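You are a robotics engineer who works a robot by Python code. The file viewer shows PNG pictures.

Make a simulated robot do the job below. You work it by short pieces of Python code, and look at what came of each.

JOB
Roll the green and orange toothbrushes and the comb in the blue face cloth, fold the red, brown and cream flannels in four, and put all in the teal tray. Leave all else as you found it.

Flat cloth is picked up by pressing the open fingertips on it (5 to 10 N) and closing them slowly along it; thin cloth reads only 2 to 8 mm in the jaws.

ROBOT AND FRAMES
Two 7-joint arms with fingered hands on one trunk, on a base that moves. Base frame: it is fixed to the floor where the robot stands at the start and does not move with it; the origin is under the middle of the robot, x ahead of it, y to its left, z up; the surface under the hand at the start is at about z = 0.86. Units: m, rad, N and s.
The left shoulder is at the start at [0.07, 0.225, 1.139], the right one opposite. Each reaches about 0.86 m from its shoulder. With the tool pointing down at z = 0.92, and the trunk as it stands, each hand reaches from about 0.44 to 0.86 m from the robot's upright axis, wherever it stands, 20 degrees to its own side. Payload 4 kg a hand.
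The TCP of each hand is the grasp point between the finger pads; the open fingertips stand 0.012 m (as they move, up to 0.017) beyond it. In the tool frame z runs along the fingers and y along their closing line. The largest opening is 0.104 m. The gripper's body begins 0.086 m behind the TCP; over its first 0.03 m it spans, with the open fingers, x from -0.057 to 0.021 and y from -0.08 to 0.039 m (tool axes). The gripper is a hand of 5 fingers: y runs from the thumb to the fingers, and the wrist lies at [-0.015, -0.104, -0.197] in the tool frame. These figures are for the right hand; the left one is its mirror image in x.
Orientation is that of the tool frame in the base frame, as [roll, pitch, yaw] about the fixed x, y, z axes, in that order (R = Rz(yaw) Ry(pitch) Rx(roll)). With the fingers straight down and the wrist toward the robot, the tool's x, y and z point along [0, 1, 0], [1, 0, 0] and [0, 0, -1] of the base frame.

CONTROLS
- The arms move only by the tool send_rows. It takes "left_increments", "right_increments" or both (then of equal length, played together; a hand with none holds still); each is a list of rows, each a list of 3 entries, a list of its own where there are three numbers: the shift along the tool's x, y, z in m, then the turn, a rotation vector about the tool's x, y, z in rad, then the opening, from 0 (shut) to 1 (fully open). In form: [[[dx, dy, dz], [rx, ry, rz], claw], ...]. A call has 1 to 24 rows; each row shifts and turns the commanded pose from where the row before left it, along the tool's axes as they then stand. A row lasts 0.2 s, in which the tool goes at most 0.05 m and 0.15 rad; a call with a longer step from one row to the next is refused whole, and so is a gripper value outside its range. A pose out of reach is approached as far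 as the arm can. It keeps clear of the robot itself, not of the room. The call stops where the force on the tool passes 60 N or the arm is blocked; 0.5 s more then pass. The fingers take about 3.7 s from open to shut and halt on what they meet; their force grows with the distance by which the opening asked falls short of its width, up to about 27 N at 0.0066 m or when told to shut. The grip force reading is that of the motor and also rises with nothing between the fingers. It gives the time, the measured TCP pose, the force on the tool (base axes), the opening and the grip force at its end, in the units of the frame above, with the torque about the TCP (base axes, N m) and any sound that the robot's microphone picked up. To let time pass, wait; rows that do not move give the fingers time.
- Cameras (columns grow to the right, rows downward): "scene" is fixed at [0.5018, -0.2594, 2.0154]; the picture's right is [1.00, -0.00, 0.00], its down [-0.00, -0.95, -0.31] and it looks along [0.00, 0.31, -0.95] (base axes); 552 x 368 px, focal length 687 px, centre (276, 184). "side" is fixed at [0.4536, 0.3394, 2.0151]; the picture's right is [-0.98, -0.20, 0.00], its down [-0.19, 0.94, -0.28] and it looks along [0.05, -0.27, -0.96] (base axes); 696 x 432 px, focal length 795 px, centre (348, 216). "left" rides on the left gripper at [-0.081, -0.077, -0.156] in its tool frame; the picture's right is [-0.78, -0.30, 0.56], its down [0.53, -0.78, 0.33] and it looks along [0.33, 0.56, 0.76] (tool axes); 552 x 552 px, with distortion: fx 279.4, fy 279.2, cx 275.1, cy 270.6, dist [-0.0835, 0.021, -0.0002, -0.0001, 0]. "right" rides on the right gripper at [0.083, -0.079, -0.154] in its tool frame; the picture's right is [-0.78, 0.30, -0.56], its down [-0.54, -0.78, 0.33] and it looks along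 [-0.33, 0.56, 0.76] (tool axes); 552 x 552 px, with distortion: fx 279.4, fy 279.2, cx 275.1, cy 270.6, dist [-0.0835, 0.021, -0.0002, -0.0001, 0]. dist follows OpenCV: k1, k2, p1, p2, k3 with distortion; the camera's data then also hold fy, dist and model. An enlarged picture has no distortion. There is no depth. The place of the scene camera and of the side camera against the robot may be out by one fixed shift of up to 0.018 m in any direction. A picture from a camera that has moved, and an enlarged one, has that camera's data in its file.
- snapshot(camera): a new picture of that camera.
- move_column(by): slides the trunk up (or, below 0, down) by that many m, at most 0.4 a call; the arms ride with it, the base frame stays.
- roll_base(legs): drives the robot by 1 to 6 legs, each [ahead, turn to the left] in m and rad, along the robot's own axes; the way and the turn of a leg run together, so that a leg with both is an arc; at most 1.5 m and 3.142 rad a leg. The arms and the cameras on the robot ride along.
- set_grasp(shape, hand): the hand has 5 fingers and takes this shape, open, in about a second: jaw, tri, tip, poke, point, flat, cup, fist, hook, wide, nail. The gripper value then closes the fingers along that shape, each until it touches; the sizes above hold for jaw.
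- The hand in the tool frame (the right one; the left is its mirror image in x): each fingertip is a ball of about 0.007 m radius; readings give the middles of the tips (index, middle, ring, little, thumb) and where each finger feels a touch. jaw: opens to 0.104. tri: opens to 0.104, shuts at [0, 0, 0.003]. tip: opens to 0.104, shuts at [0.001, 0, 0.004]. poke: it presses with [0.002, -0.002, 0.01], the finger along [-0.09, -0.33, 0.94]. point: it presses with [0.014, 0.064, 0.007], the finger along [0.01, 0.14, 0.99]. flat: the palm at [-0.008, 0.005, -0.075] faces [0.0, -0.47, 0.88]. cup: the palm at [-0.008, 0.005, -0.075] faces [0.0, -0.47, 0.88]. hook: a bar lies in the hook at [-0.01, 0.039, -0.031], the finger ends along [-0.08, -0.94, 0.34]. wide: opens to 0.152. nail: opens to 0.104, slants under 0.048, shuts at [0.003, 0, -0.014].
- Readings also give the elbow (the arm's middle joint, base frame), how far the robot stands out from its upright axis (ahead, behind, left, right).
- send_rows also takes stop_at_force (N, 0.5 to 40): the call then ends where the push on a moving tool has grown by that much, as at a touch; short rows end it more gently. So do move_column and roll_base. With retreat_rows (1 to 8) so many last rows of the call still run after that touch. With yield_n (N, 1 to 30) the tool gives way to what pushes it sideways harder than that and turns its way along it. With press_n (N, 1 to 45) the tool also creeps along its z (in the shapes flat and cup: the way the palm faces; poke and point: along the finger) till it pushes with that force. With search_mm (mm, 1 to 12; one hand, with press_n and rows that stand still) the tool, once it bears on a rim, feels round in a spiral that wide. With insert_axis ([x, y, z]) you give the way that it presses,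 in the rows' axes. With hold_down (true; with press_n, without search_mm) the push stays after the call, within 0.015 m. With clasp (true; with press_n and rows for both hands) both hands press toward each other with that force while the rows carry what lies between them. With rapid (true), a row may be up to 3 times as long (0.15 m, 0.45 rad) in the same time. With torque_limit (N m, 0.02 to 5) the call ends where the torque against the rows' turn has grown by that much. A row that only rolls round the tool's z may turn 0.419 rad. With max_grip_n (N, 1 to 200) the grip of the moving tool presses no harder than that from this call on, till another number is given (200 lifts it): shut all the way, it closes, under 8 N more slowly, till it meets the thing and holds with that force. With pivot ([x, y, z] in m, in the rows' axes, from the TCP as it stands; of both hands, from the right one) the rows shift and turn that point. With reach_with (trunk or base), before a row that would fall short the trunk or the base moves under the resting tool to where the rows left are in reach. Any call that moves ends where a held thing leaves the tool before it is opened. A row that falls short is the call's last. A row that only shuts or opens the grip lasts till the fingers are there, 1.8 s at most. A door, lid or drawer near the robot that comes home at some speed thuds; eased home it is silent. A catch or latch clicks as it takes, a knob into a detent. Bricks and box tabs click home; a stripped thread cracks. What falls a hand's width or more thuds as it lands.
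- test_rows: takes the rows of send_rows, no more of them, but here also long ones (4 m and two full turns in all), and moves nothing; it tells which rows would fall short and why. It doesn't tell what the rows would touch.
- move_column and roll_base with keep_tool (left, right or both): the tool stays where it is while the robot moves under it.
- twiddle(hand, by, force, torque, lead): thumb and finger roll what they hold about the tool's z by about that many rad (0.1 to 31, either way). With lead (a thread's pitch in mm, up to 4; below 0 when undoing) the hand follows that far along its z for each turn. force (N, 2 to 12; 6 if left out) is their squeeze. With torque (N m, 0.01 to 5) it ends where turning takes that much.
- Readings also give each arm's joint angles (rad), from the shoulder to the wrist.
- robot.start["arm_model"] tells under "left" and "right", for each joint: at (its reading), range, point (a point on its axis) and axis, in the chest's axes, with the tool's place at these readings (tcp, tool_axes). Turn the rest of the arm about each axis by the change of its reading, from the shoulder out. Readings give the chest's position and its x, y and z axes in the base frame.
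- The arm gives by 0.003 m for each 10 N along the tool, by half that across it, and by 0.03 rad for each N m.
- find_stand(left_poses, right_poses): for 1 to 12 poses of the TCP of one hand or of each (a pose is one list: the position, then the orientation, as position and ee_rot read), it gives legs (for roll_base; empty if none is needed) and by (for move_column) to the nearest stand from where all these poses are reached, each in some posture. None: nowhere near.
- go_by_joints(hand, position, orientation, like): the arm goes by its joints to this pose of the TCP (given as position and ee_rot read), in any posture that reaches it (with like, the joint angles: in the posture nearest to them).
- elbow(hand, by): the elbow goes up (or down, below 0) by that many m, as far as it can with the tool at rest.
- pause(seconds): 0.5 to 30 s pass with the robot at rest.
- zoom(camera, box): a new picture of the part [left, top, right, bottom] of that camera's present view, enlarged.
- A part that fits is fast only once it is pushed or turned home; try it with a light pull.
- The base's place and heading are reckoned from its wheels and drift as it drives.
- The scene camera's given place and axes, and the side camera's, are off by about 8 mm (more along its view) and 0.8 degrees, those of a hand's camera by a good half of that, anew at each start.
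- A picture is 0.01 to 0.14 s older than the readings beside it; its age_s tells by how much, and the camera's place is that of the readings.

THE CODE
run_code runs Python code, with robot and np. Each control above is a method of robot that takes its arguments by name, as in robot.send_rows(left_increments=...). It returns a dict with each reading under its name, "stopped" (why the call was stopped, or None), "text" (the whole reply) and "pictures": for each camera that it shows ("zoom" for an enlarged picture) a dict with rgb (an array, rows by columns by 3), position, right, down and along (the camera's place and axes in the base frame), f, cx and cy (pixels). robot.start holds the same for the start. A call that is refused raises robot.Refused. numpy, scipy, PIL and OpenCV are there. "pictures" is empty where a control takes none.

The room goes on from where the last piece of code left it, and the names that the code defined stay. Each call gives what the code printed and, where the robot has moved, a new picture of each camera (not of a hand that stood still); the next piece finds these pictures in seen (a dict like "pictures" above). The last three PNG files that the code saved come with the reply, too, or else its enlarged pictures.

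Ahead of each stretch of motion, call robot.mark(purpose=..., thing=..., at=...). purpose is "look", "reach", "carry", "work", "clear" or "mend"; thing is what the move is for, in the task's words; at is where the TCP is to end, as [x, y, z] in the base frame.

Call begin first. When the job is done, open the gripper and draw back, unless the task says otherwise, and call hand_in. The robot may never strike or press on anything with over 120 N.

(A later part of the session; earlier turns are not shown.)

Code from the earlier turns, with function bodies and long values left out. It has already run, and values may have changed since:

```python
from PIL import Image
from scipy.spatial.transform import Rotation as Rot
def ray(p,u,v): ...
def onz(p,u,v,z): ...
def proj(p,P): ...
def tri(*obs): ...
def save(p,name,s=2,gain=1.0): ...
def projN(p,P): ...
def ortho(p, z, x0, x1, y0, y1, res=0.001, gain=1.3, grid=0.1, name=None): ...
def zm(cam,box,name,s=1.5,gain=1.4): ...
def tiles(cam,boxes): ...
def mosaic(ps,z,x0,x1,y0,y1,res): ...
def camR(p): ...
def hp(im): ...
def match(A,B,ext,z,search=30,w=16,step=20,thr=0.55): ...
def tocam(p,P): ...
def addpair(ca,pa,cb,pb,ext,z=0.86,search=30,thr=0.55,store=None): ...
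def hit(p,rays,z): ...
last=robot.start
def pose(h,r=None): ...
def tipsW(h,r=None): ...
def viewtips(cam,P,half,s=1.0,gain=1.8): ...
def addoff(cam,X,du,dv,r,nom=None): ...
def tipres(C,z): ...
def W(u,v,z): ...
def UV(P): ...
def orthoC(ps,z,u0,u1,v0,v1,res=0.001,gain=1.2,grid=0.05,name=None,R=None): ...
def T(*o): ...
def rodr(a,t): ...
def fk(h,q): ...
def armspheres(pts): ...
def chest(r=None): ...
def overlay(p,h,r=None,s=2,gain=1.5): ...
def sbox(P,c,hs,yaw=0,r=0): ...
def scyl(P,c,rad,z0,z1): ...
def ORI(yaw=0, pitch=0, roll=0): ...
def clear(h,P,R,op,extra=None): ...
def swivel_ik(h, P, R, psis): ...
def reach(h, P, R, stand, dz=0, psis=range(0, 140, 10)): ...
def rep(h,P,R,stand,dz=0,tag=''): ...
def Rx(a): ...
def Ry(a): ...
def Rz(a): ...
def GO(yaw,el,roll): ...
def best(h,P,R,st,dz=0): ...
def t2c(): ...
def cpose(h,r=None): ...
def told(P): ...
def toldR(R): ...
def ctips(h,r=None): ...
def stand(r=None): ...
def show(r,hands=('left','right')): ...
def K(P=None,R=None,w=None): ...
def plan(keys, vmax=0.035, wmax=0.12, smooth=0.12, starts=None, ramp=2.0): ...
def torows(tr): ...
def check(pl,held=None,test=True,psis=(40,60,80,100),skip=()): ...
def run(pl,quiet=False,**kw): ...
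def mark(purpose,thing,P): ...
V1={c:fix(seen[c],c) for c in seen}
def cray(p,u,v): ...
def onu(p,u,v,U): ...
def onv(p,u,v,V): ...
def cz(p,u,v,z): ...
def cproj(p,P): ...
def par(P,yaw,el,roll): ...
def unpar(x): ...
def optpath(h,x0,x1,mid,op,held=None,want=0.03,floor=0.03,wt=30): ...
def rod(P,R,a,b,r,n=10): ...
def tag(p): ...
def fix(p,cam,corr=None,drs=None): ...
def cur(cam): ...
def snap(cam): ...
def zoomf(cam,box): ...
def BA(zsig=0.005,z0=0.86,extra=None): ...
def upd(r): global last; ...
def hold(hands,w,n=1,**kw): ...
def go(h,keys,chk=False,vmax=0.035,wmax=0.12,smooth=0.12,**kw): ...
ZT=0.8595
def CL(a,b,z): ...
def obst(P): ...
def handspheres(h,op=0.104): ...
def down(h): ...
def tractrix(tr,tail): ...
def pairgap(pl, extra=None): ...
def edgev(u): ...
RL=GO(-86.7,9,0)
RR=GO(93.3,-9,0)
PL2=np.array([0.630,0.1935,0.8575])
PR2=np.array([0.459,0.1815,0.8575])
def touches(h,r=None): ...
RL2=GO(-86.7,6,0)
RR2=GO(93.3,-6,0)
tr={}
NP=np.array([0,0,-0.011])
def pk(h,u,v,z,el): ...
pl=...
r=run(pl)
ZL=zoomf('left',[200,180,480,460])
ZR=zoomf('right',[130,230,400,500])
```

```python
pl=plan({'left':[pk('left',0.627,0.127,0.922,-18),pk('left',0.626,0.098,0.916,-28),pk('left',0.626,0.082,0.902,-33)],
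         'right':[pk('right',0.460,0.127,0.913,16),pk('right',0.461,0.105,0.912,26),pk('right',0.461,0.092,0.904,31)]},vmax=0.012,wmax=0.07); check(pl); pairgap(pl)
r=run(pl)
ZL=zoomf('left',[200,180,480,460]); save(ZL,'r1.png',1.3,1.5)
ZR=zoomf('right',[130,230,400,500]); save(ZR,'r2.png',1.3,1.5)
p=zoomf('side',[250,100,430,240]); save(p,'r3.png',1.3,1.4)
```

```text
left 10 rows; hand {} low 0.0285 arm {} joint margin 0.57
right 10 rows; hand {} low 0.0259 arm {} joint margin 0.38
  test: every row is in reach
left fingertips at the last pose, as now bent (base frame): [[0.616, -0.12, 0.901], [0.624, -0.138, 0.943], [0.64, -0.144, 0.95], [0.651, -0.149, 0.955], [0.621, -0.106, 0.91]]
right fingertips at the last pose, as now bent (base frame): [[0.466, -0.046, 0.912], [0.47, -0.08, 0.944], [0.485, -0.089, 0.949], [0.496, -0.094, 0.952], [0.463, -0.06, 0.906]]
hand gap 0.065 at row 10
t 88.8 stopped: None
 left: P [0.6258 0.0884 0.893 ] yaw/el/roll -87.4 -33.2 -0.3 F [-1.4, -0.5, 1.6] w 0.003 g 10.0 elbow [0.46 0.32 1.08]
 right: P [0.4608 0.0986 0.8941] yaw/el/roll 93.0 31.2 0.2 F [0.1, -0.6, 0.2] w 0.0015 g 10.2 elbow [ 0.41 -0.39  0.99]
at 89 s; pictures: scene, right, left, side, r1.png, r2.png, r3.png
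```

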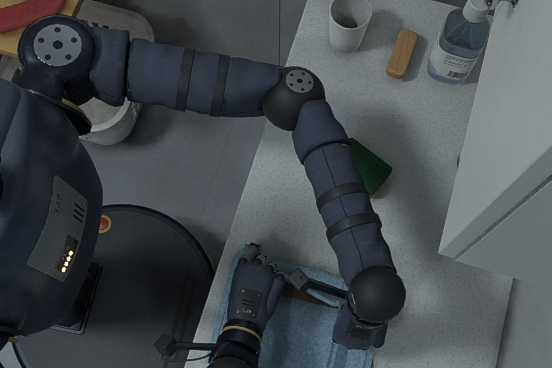

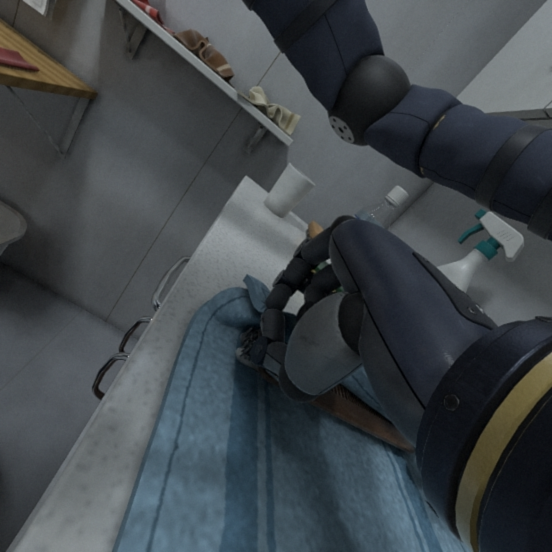

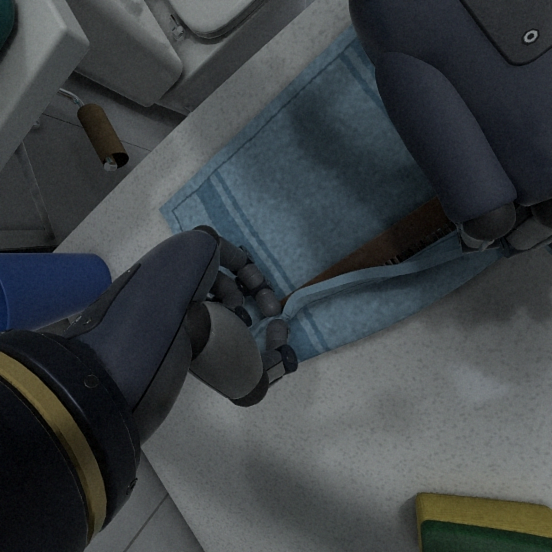

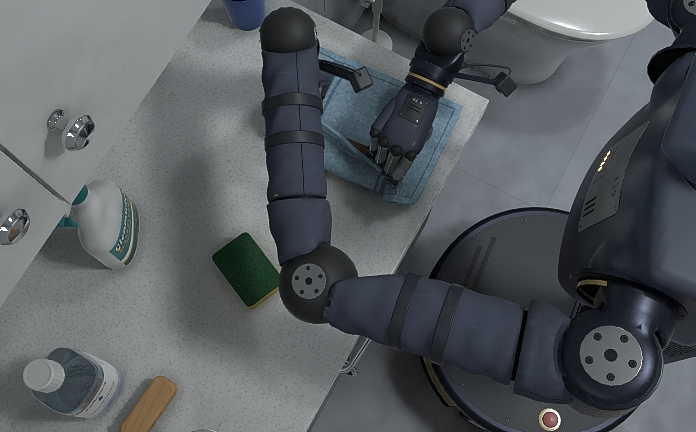

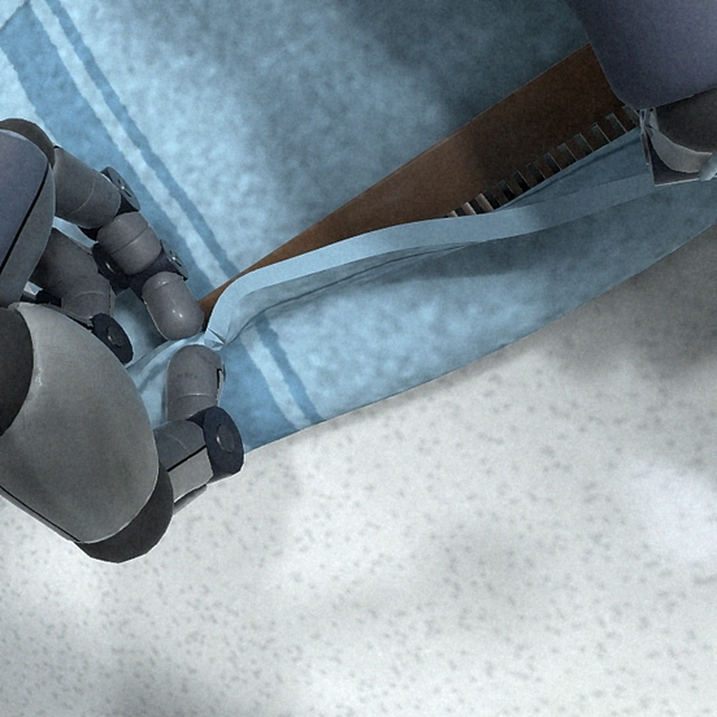

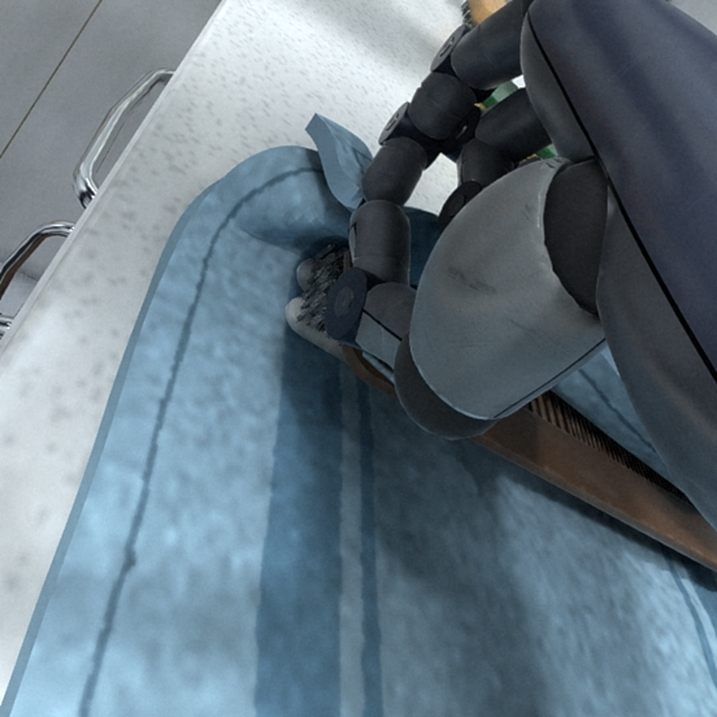

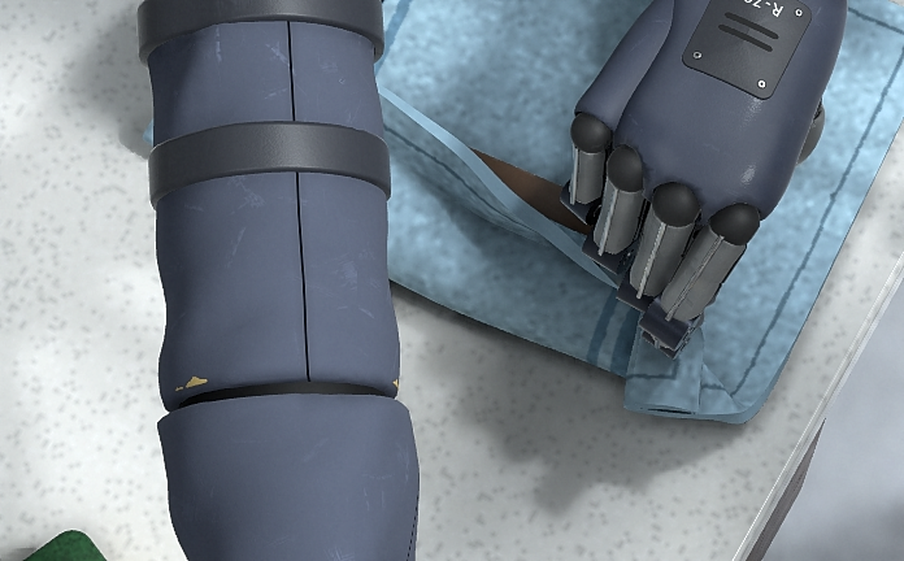

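```python
FL1=zoomf('right',[100,0,310,190]); save(FL1,'r1.png',2,1.6); FL0=cur('right')
p=zoomf('right',[0,0,170,170]); save(p,'r2.png',1.5,1.6); FL2=p
zz=zoomf('scene',[200,220,400,368]); orthoC(zz,ZT+0.025,0.40,0.71,-0.02,0.18,0.0003,1.3,0.02,'m1.png')
```

```text
at 89 s; pictures: r1.png, r2.png, m1.png
```

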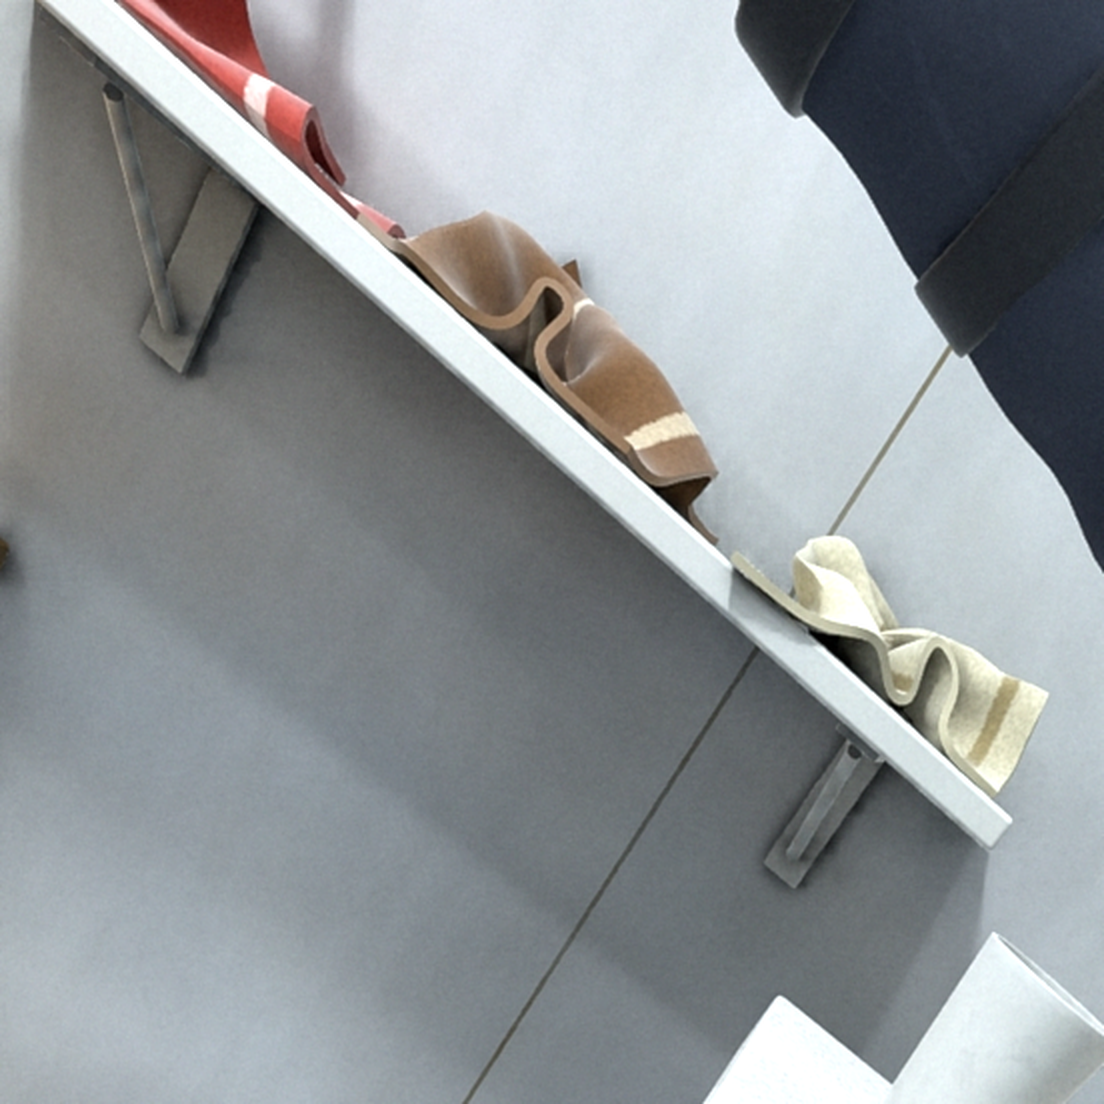

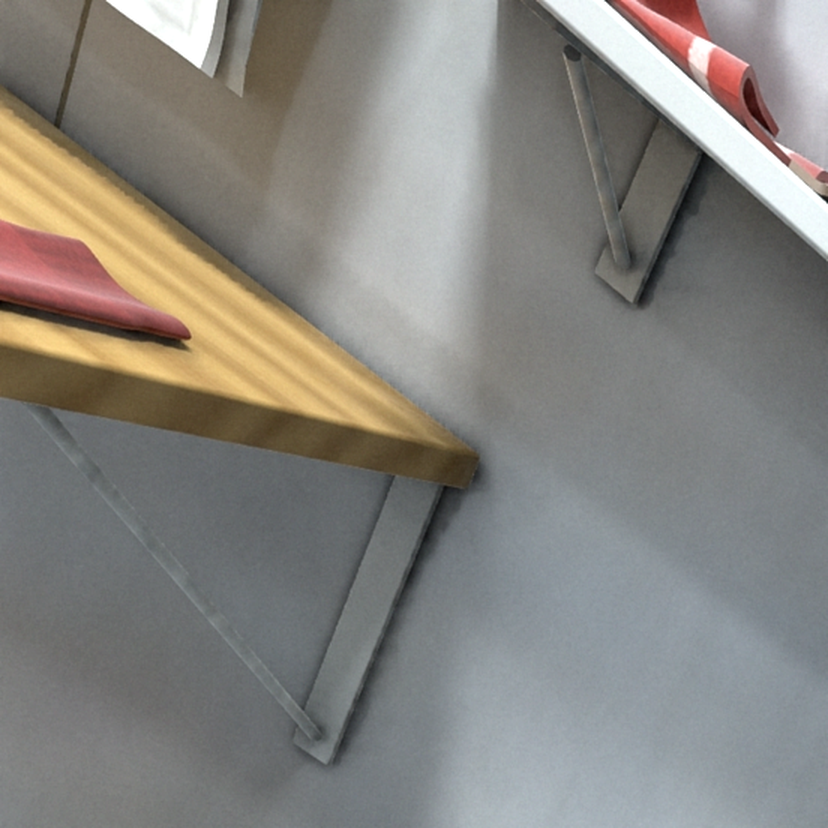

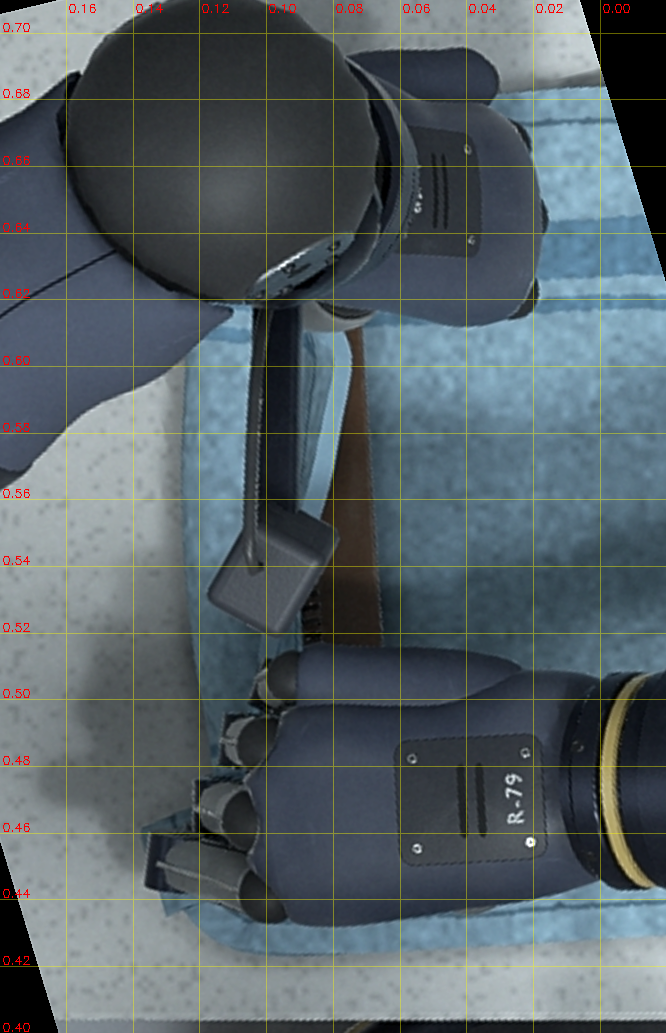

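```python
pl=plan({'left':[pk('left',0.626,0.074,0.887,-36)],'right':[pk('right',0.461,0.086,0.894,33)]},vmax=0.008,wmax=0.07)
r=run(pl)
mark('clear','blue face cloth',(0.46,0.04,0.93))
r=hold('right',0.016,1)
P,R=cpose('right')
r=go('right',[K(P+[0,-0.018,0.022],None,0.016),K((0.465,0.0,0.925),GO(93,20,0),0.026)],vmax=0.015)
ZL=zoomf('left',[200,130,552,460]); save(ZL,'r1.png',1.5,1.5)
ZR=zoomf('right',[130,130,400,400]); save(ZR,'r2.png',1.3,1.5)
p=zoomf('side',[250,100,430,240]); save(p,'r3.png',1.3,1.4)
```

```text
t 90.3 stopped: None
 left: P [0.6262 0.079  0.8777] yaw/el/roll -86.7 -35.7 0.4 F [0.2, -1.2, 3.9] w 0.003 g 9.8 elbow [0.46 0.3  1.08]
 right: P [0.4605 0.0911 0.8853] yaw/el/roll 93.3 32.8 -0.4 F [-0.3, 0.9, 0.3] w 0.0008 g 7.4 elbow [ 0.39 -0.4   0.98]
t 91.6 stopped: None
 right: P [0.4604 0.0912 0.8851] yaw/el/roll 93.3 32.8 -0.3 F [-0.3, 0.9, -0.3] w 0.0175 g 0.1 elbow [ 0.39 -0.4   0.98]
t 94.0 stopped: None
 right: P [0.4644 0.0001 0.9244] yaw/el/roll 92.7 20.0 0.2 F [-0.5, 0.3, 0.6] w 0.0255 g 0.0 elbow [ 0.37 -0.45  1.05]
at 94 s; pictures: scene, right, left, side, r1.png, r2.png, r3.png
```

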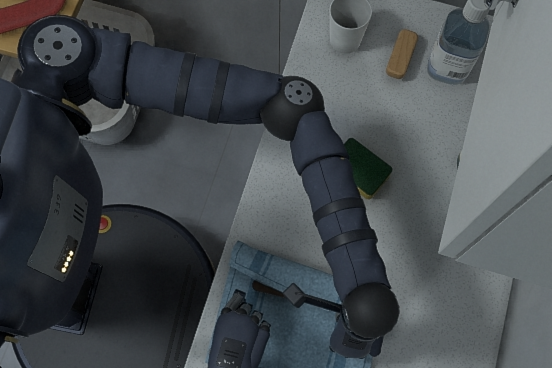

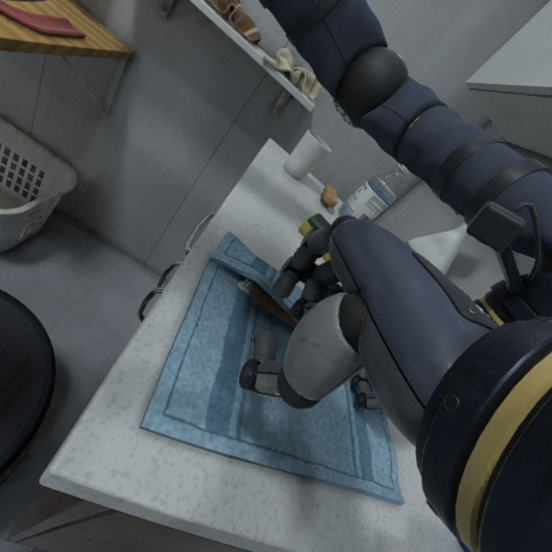

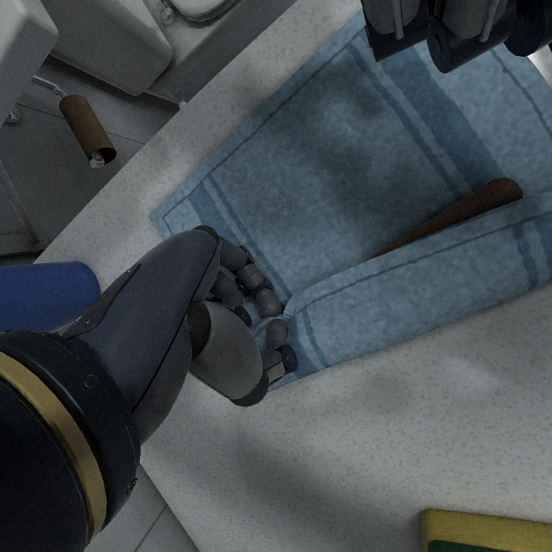

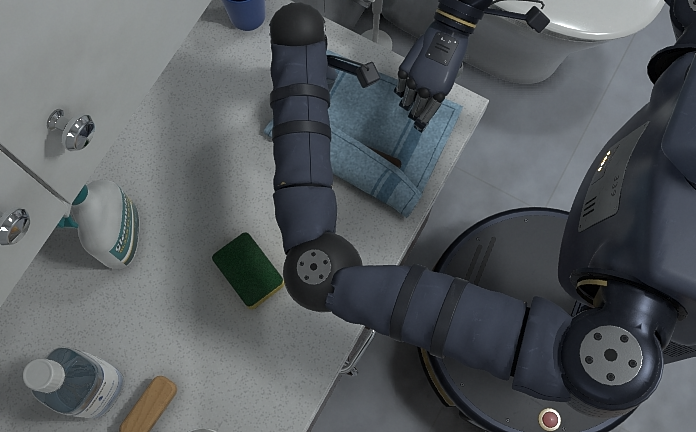

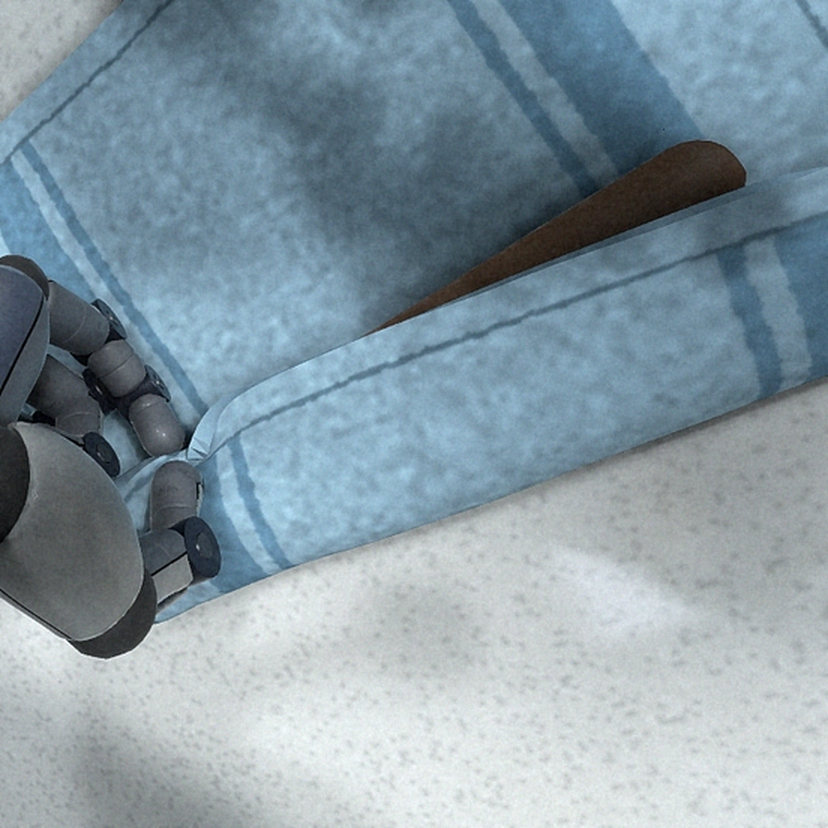

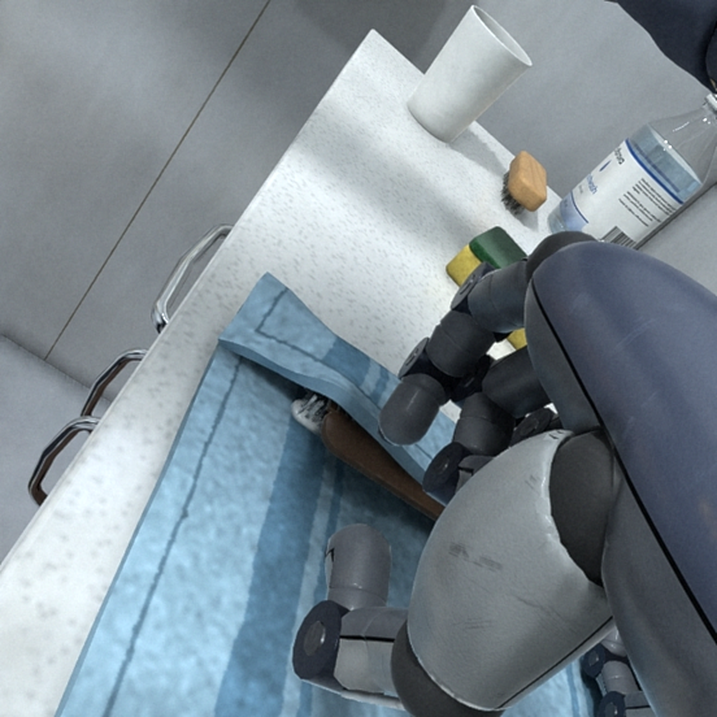

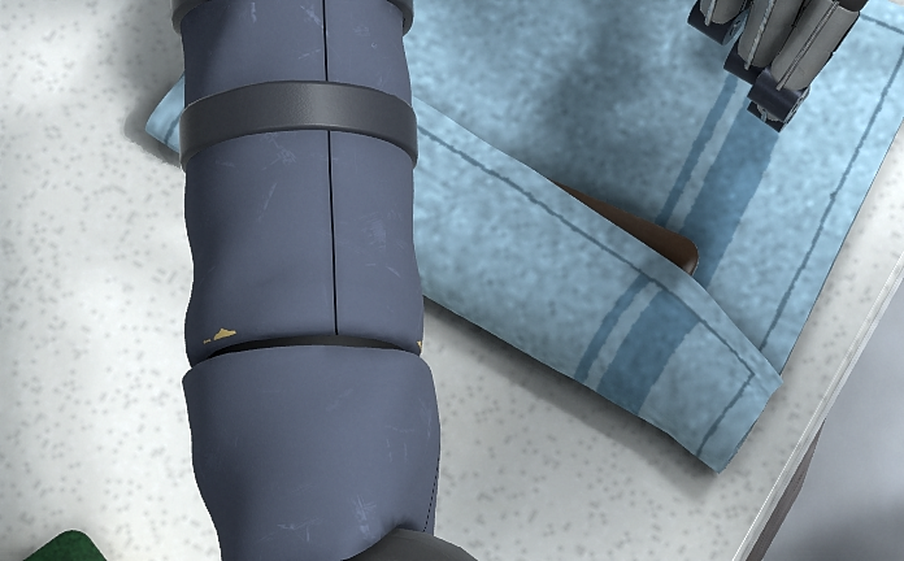

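```python
mark('clear','blue face cloth',(0.62,0.02,0.94))
r=hold('left',0.016,1)
P,R=cpose('left')
pl=plan({'left':[K(P+[0,-0.012,0.025],None,0.016),K((0.635,0.03,0.935),GO(-86,-5,0),0.026)]},vmax=0.018); check(pl,test=False); pairgap(pl); r=run(pl)
ZL=zoomf('left',[200,200,552,552]); save(ZL,'r1.png',1.5,1.5)
ZR=zoomf('right',[190,220,330,360]); save(ZR,'r2.png',1.3,1.5)
zz=zoomf('side',[220,30,480,260]); orthoC(zz,ZT+0.015,0.40,0.71,-0.09,0.18,0.0004,1.2,0.02,'m1.png')
```

```text
t 95.1 stopped: None
 left: P [0.6263 0.0792 0.8777] yaw/el/roll -86.6 -35.7 0.4 F [0.1, -1.1, 2.9] w 0.016 g 0.0 elbow [0.46 0.3  1.08]
left 9 rows; hand {} low 0.0072 arm {} joint margin 0.50
hand gap 0.042 at row 0
t 97.3 stopped: None
 left: P [0.6349 0.0308 0.935 ] yaw/el/roll -86.1 -5.3 -0.2 F [-1.3, 0.1, 1.1] w 0.0255 g 0.0 elbow [0.45 0.34 1.06]
at 97 s; pictures: scene, left, side, r1.png, r2.png, m1.png
```

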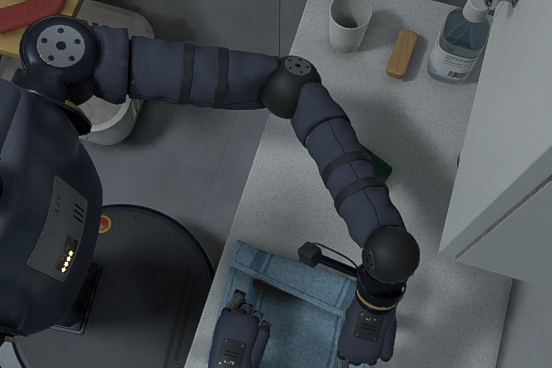

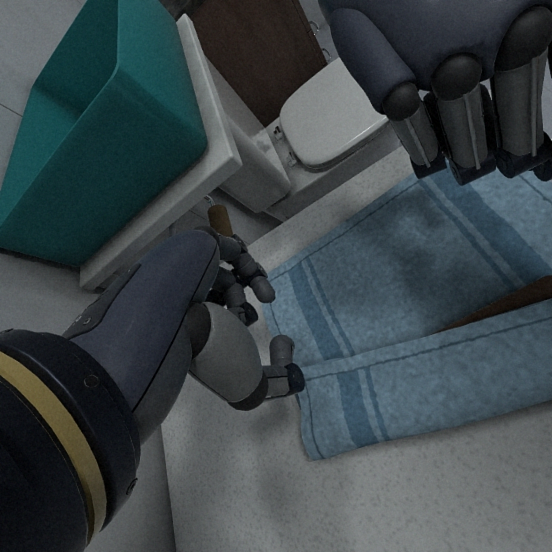

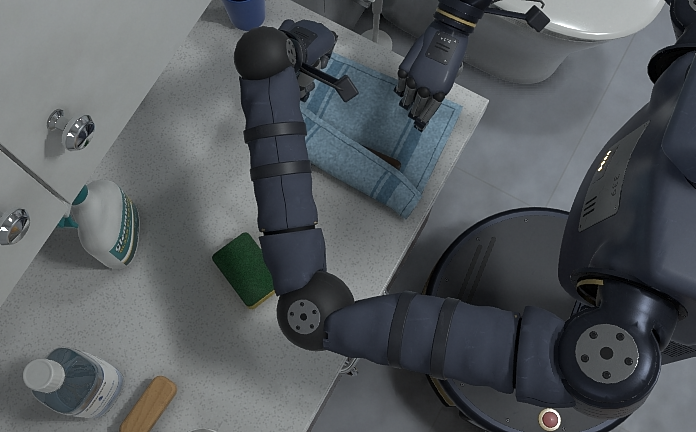

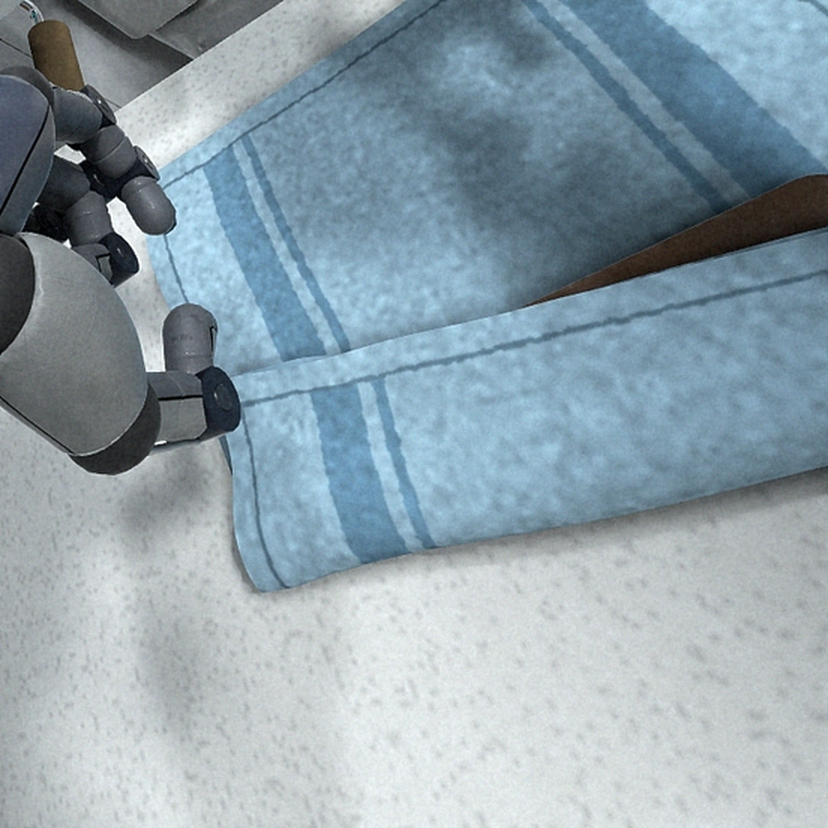

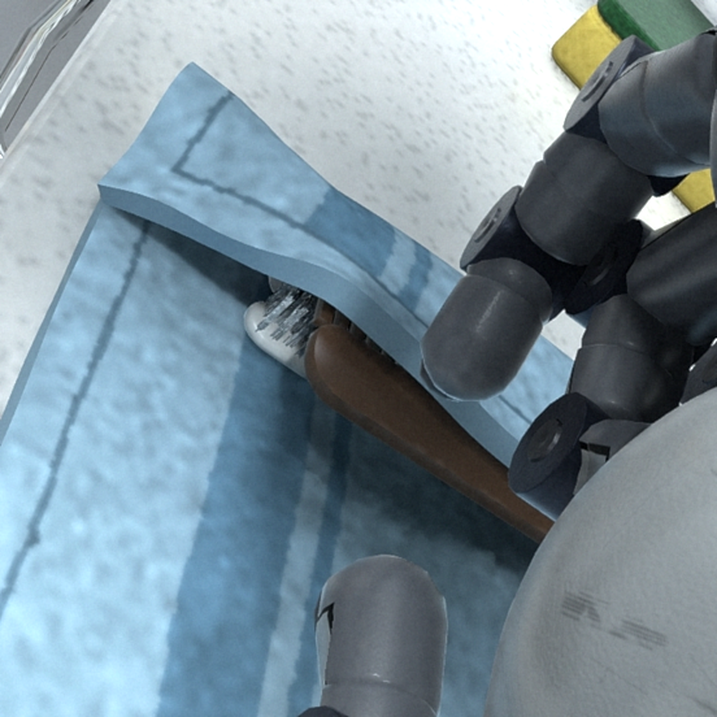

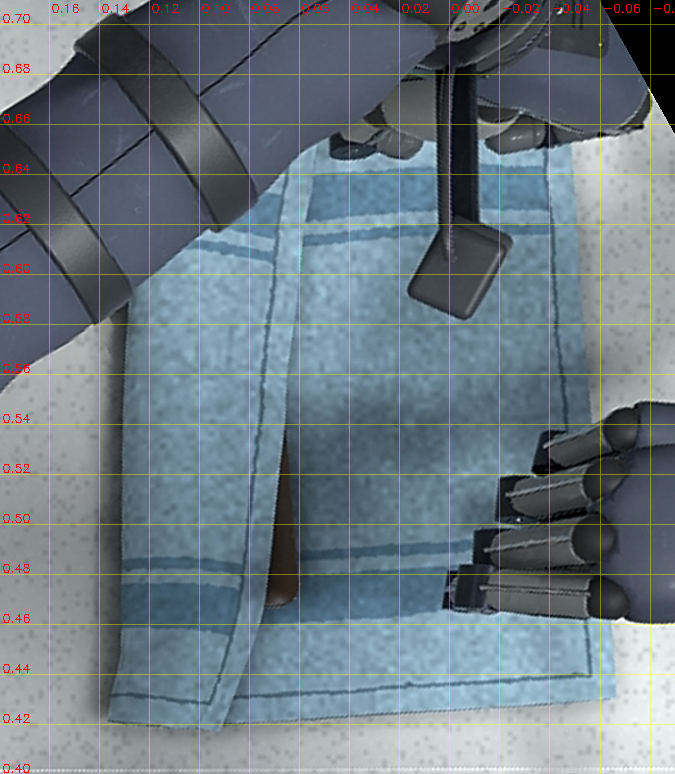

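```python
Vs=cur('side'); Vr=cur('right'); Vl=cur('left')
print('near-right corner',cz(Vs,462,106,ZT+0.0045),cz(Vr,140,426,ZT+0.0045),'far-right',cz(Vr,403,501,ZT+0.0045))
print('shelf near-left corner',T((Vl,241,160),(V1['right'],243,272)), onv(Vl,241,160,-0.121))
print('comb near end',T((ZR,318/1.3,375/1.3),(Vs,399,163.5)))
def edger(u): return np.interp(u,[0.4315,0.685],[-0.0716,-0.052])
RL=GO(-85.5,-6,0); RR=GO(94.5,6,0)
PL=np.array([0.636,edger(0.636)+0.008,0.8565]); PR=np.array([0.470,edger(0.470)+0.008,0.8565])
pl=plan({'left':[K((0.636,-0.035,0.90),RL),K(PL+[0,0,0.014])],'right':[K((0.468,-0.05,0.90),GO(94,9,0)),K(PR+[0,0,0.014],RR)]},vmax=0.025)
check(pl); pairgap(pl); print(clear('left',PL,RL,0.026)[0]['shelf'])
```

```text
near-right corner [ 0.433  -0.0709  0.864 ] [ 0.4312 -0.0697  0.864 ] far-right [ 0.6924 -0.0449  0.864 ]
shelf near-left corner (array([ 0.6194, -0.1208,  0.9491]), [0.0021, 0.0021]) [ 0.618  -0.121   0.9474]
comb near end (array([0.4699, 0.0677, 0.8831]), [0.0012, 0.0012])
left 7 rows; hand {'shelf': (0.015, 6)} low 0.0148 arm {} joint margin 0.48
right 7 rows; hand {} low 0.0153 arm {} joint margin 0.26
  test: every row is in reach
left fingertips at the last pose, as now bent (base frame): [[0.585, -0.26, 0.881], [0.601, -0.243, 0.918], [0.617, -0.243, 0.926], [0.628, -0.246, 0.933], [0.595, -0.22, 0.888]]
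right fingertips at the last pose, as now bent (base frame): [[0.433, -0.181, 0.885], [0.438, -0.211, 0.916], [0.452, -0.218, 0.924], [0.464, -0.222, 0.931], [0.423, -0.221, 0.883]]
hand gap 0.070 at row 7
0.01894641219708733
at 97 s; pictures: scene, side
```

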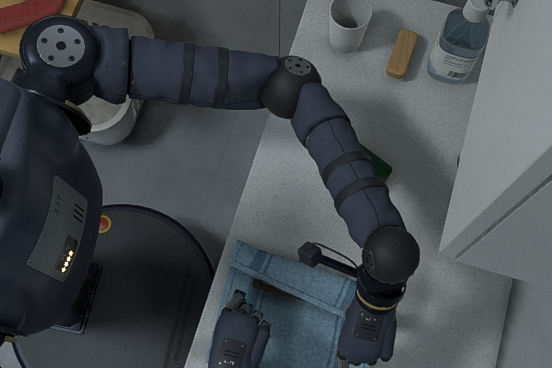

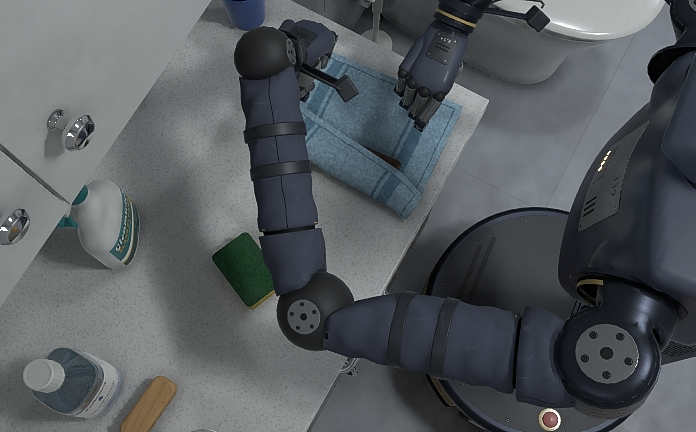

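```python
mark('reach','blue face cloth',PR)
r=run(pl)
ZL=zoomf('left',[190,230,400,440]); ZR=zoomf('right',[150,230,360,440])
a=orthoC(ZL,ZT+0.0045,0.58,0.70,-0.10,0.0,0.00025,1.7,0.01); b=orthoC(ZR,ZT+0.0045,0.41,0.53,-0.11,-0.01,0.00025,1.5,0.01)
Image.fromarray(np.hstack([a,b])).save('m1.png')
```

```text
t 99.1 stopped: None
 left: P [ 0.636  -0.0488  0.8706] yaw/el/roll -85.6 -5.7 0.1 F [-0.3, -0.6, 0.2] w 0.0255 g 0.1 elbow [0.45 0.28 1.04]
 right: P [ 0.4702 -0.0609  0.8699] yaw/el/roll 94.4 6.1 -0.0 F [0.3, -0.1, 0.7] w 0.0255 g 0.1 elbow [ 0.36 -0.46  1.06]
at 99 s; pictures: scene, right, left, side, m1.png
```

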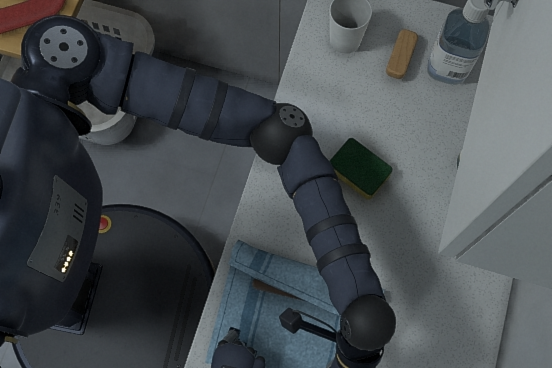

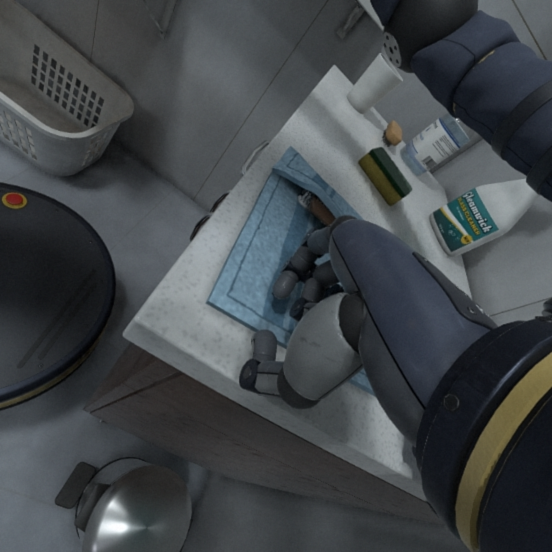

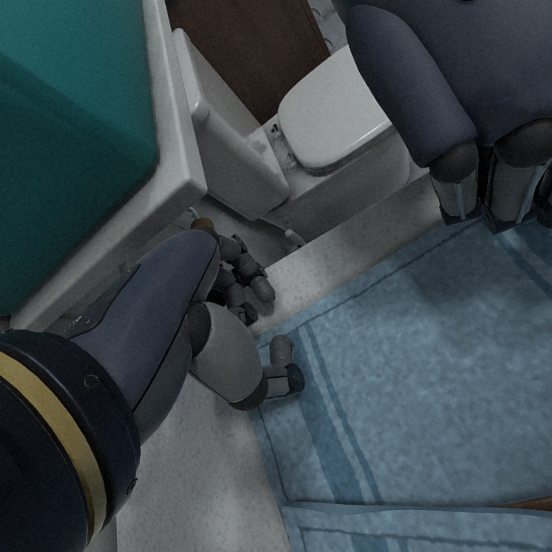

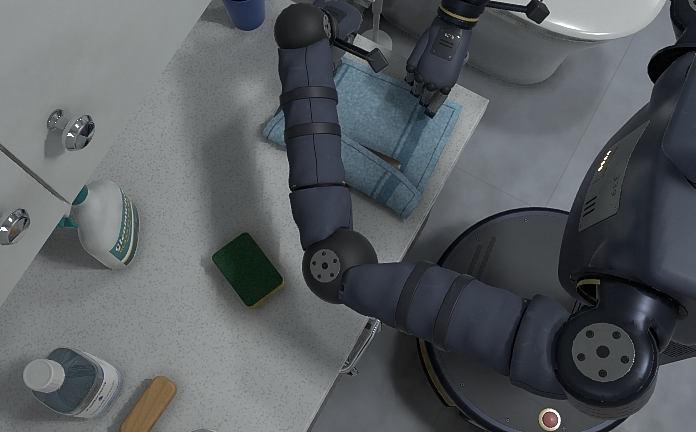

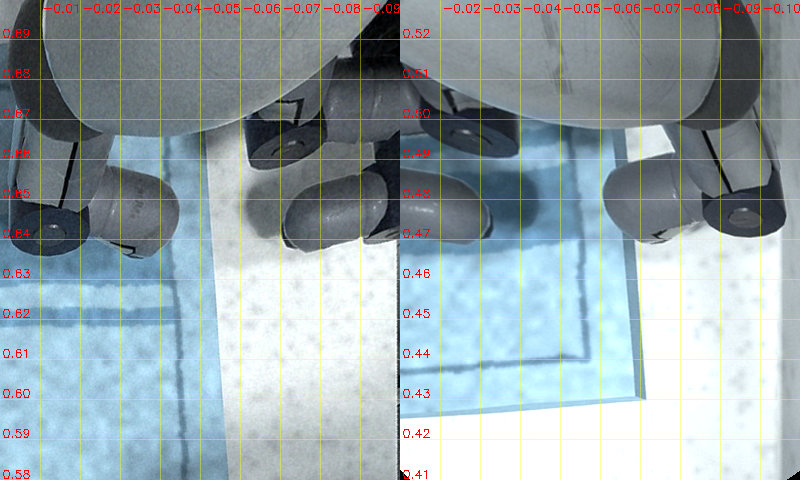

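```python
def scoop(spec,w0=0.026,press=4,grip=10,shift=0.010):
    # spec: {hand:(P,R,inward)}
    pl=plan({h:[K(s[0],s[1])] for h,s in spec.items()},vmax=0.006); r=run(pl,quiet=True,stop_at_force=7)
    tr={}
    for h,s in spec.items():
        P,R=cpose(h); tr[h]=[(P,R,w0/0.104)]*4
        for w in list(np.arange(w0-0.004,0.004,-0.004))+[0,0,0]: tr[h].append((P+np.array(s[2])*min(shift,(w0-w)/2),R,w/0.104))
    r=run(tr,press_n=press,max_grip_n=grip)
    for h in spec: touches(h)
    return r
inw=Rz(4.5)@np.array([0,1.,0])
PL=np.array([0.636,-0.0533+0.004+0.0006,0.8565]); PR=np.array([0.470,-0.066+0.004+0.0006,0.856])
r=scoop({'left':(PL,RL,inw),'right':(PR,RR,inw)})
ZL=zoomf('left',[200,230,380,410]); save(ZL,'r1.png',1.2,1.5)
ZR=zoomf('right',[170,230,350,410]); save(ZR,'r2.png',1.2,1.5)
```

```text
t 103.9 stopped: None
 left: P [ 0.6347 -0.0383  0.8546] yaw/el/roll -85.5 -6.1 0.0 F [-0.7, -2.5, 4.5] w 0.0053 g 9.7 elbow [0.45 0.28 1.03]
 right: P [ 0.4691 -0.0498  0.8526] yaw/el/roll 94.4 6.2 -0.1 F [1.9, 0.0, 5.5] w 0.0038 g 10.1 elbow [ 0.37 -0.46  1.05]
at 104 s; pictures: scene, right, left, side, r1.png, r2.png
```

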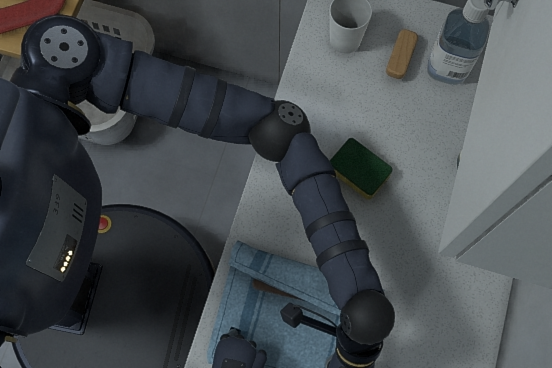

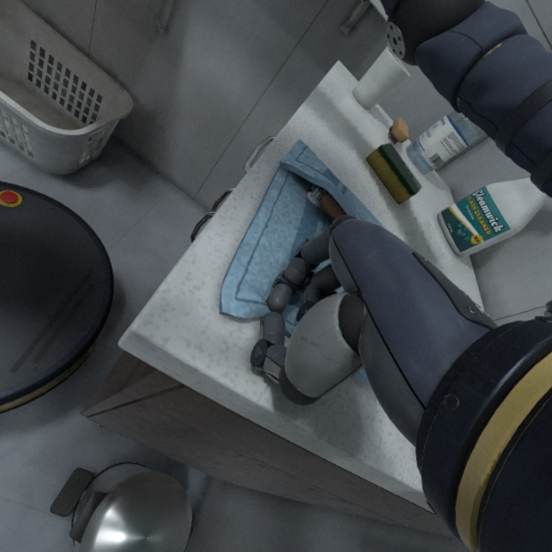

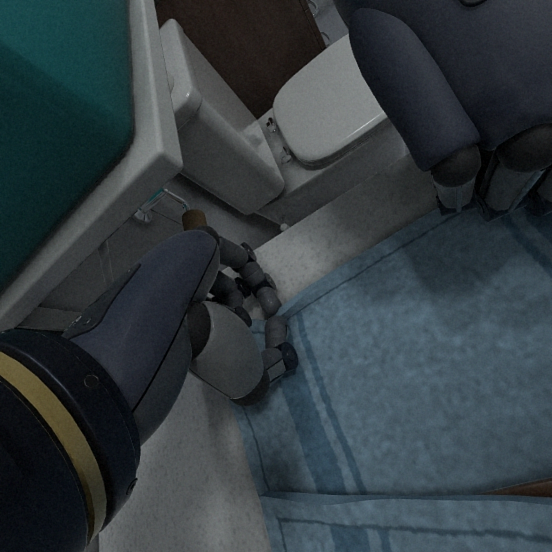

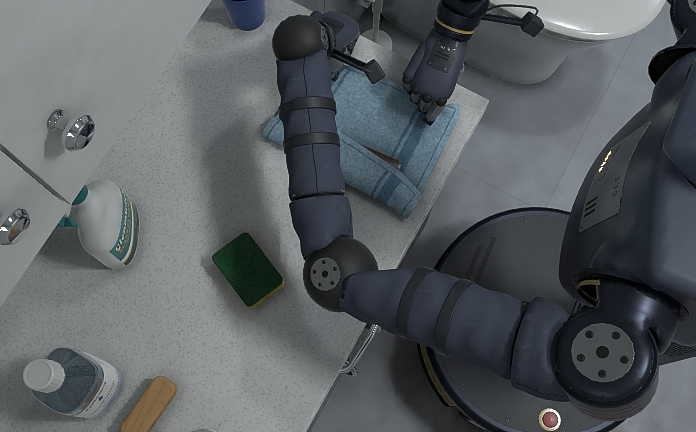

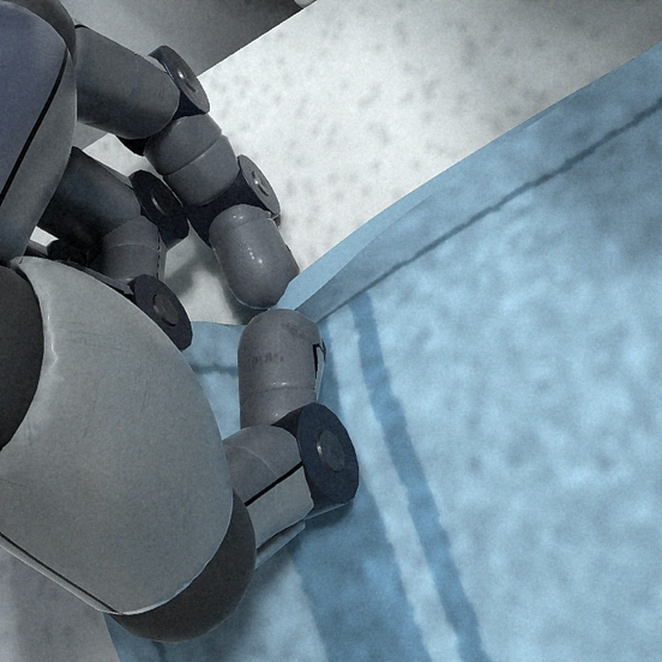

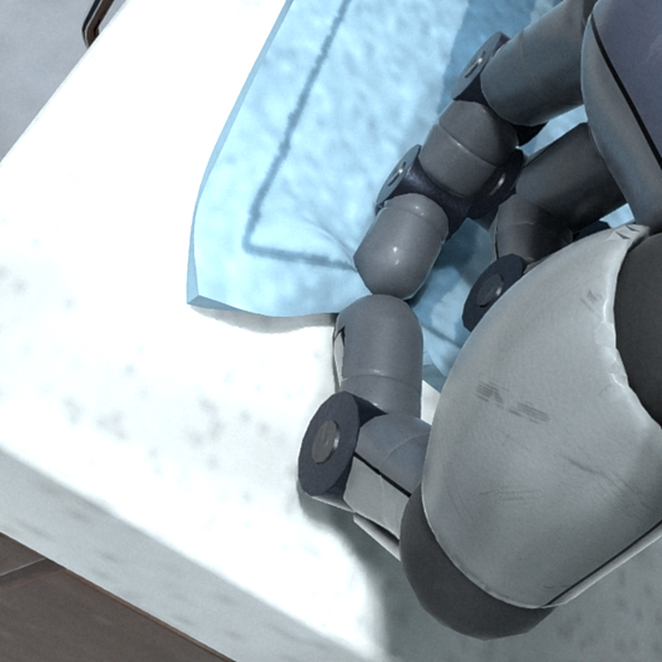

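```python
def pk(h,u,v,z,el,yaw=None):
    R=GO(-87 if yaw is None else yaw,el,0) if h=='left' else GO(93 if yaw is None else yaw,el,0); return K(np.array([u,v,z])-R@NP,R)
Lk=[pk('left',0.635,-0.036,0.885,-4),pk('left',0.635,-0.018,0.925,0),pk('left',0.635,0.022,0.965,5),pk('left',0.635,0.078,0.984,11),pk('left',0.635,0.132,0.972,17)]
Rk=[pk('right',0.469,-0.047,0.885,4),pk('right',0.469,-0.026,0.927,0),pk('right',0.469,0.018,0.970,-5),pk('right',0.469,0.076,0.992,-11),pk('right',0.469,0.132,0.980,-17)]
pl=plan({'left':Lk,'right':Rk},vmax=0.02,wmax=0.07,smooth=0.08); check(pl); pairgap(pl)
mark('work','blue face cloth',(0.635,0.175,0.868))
r=run(pl)
ZL=zoomf('left',[200,130,552,460]); save(ZL,'r1.png',1.3,1.5)
ZR=zoomf('right',[100,260,400,552]); save(ZR,'r2.png',1.3,1.5)
```

```text
left 15 rows; hand {'shelf': (0.028, 2)} low 0.0002 arm {} joint margin 0.50
right 15 rows; hand {} low -0.0013 arm {} joint margin 0.27
  test: every row is in reach
left fingertips at the last pose, as now bent (base frame): [[0.64, -0.071, 0.976], [0.659, -0.053, 1.015], [0.676, -0.053, 1.02], [0.689, -0.054, 1.024], [0.645, -0.057, 0.972]]
right fingertips at the last pose, as now bent (base frame): [[0.486, -0.007, 0.979], [0.499, -0.006, 1.023], [0.515, -0.011, 1.03], [0.527, -0.013, 1.034], [0.484, -0.021, 0.985]]
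hand gap 0.059 at row 15
t 107.6 stopped: None
 left: P [0.6354 0.1293 0.9584] yaw/el/roll -86.8 17.1 0.0 F [-1.0, -0.9, 0.3] w 0.0019 g 9.9 elbow [0.38 0.43 1.01]
 right: P [0.4685 0.1287 0.9656] yaw/el/roll 93.1 -17.2 -0.0 F [1.0, -1.9, 1.5] w 0.0 g 9.9 elbow [ 0.51 -0.21  1.12]
at 108 s; pictures: scene, right, left, side, r1.png, r2.png
```

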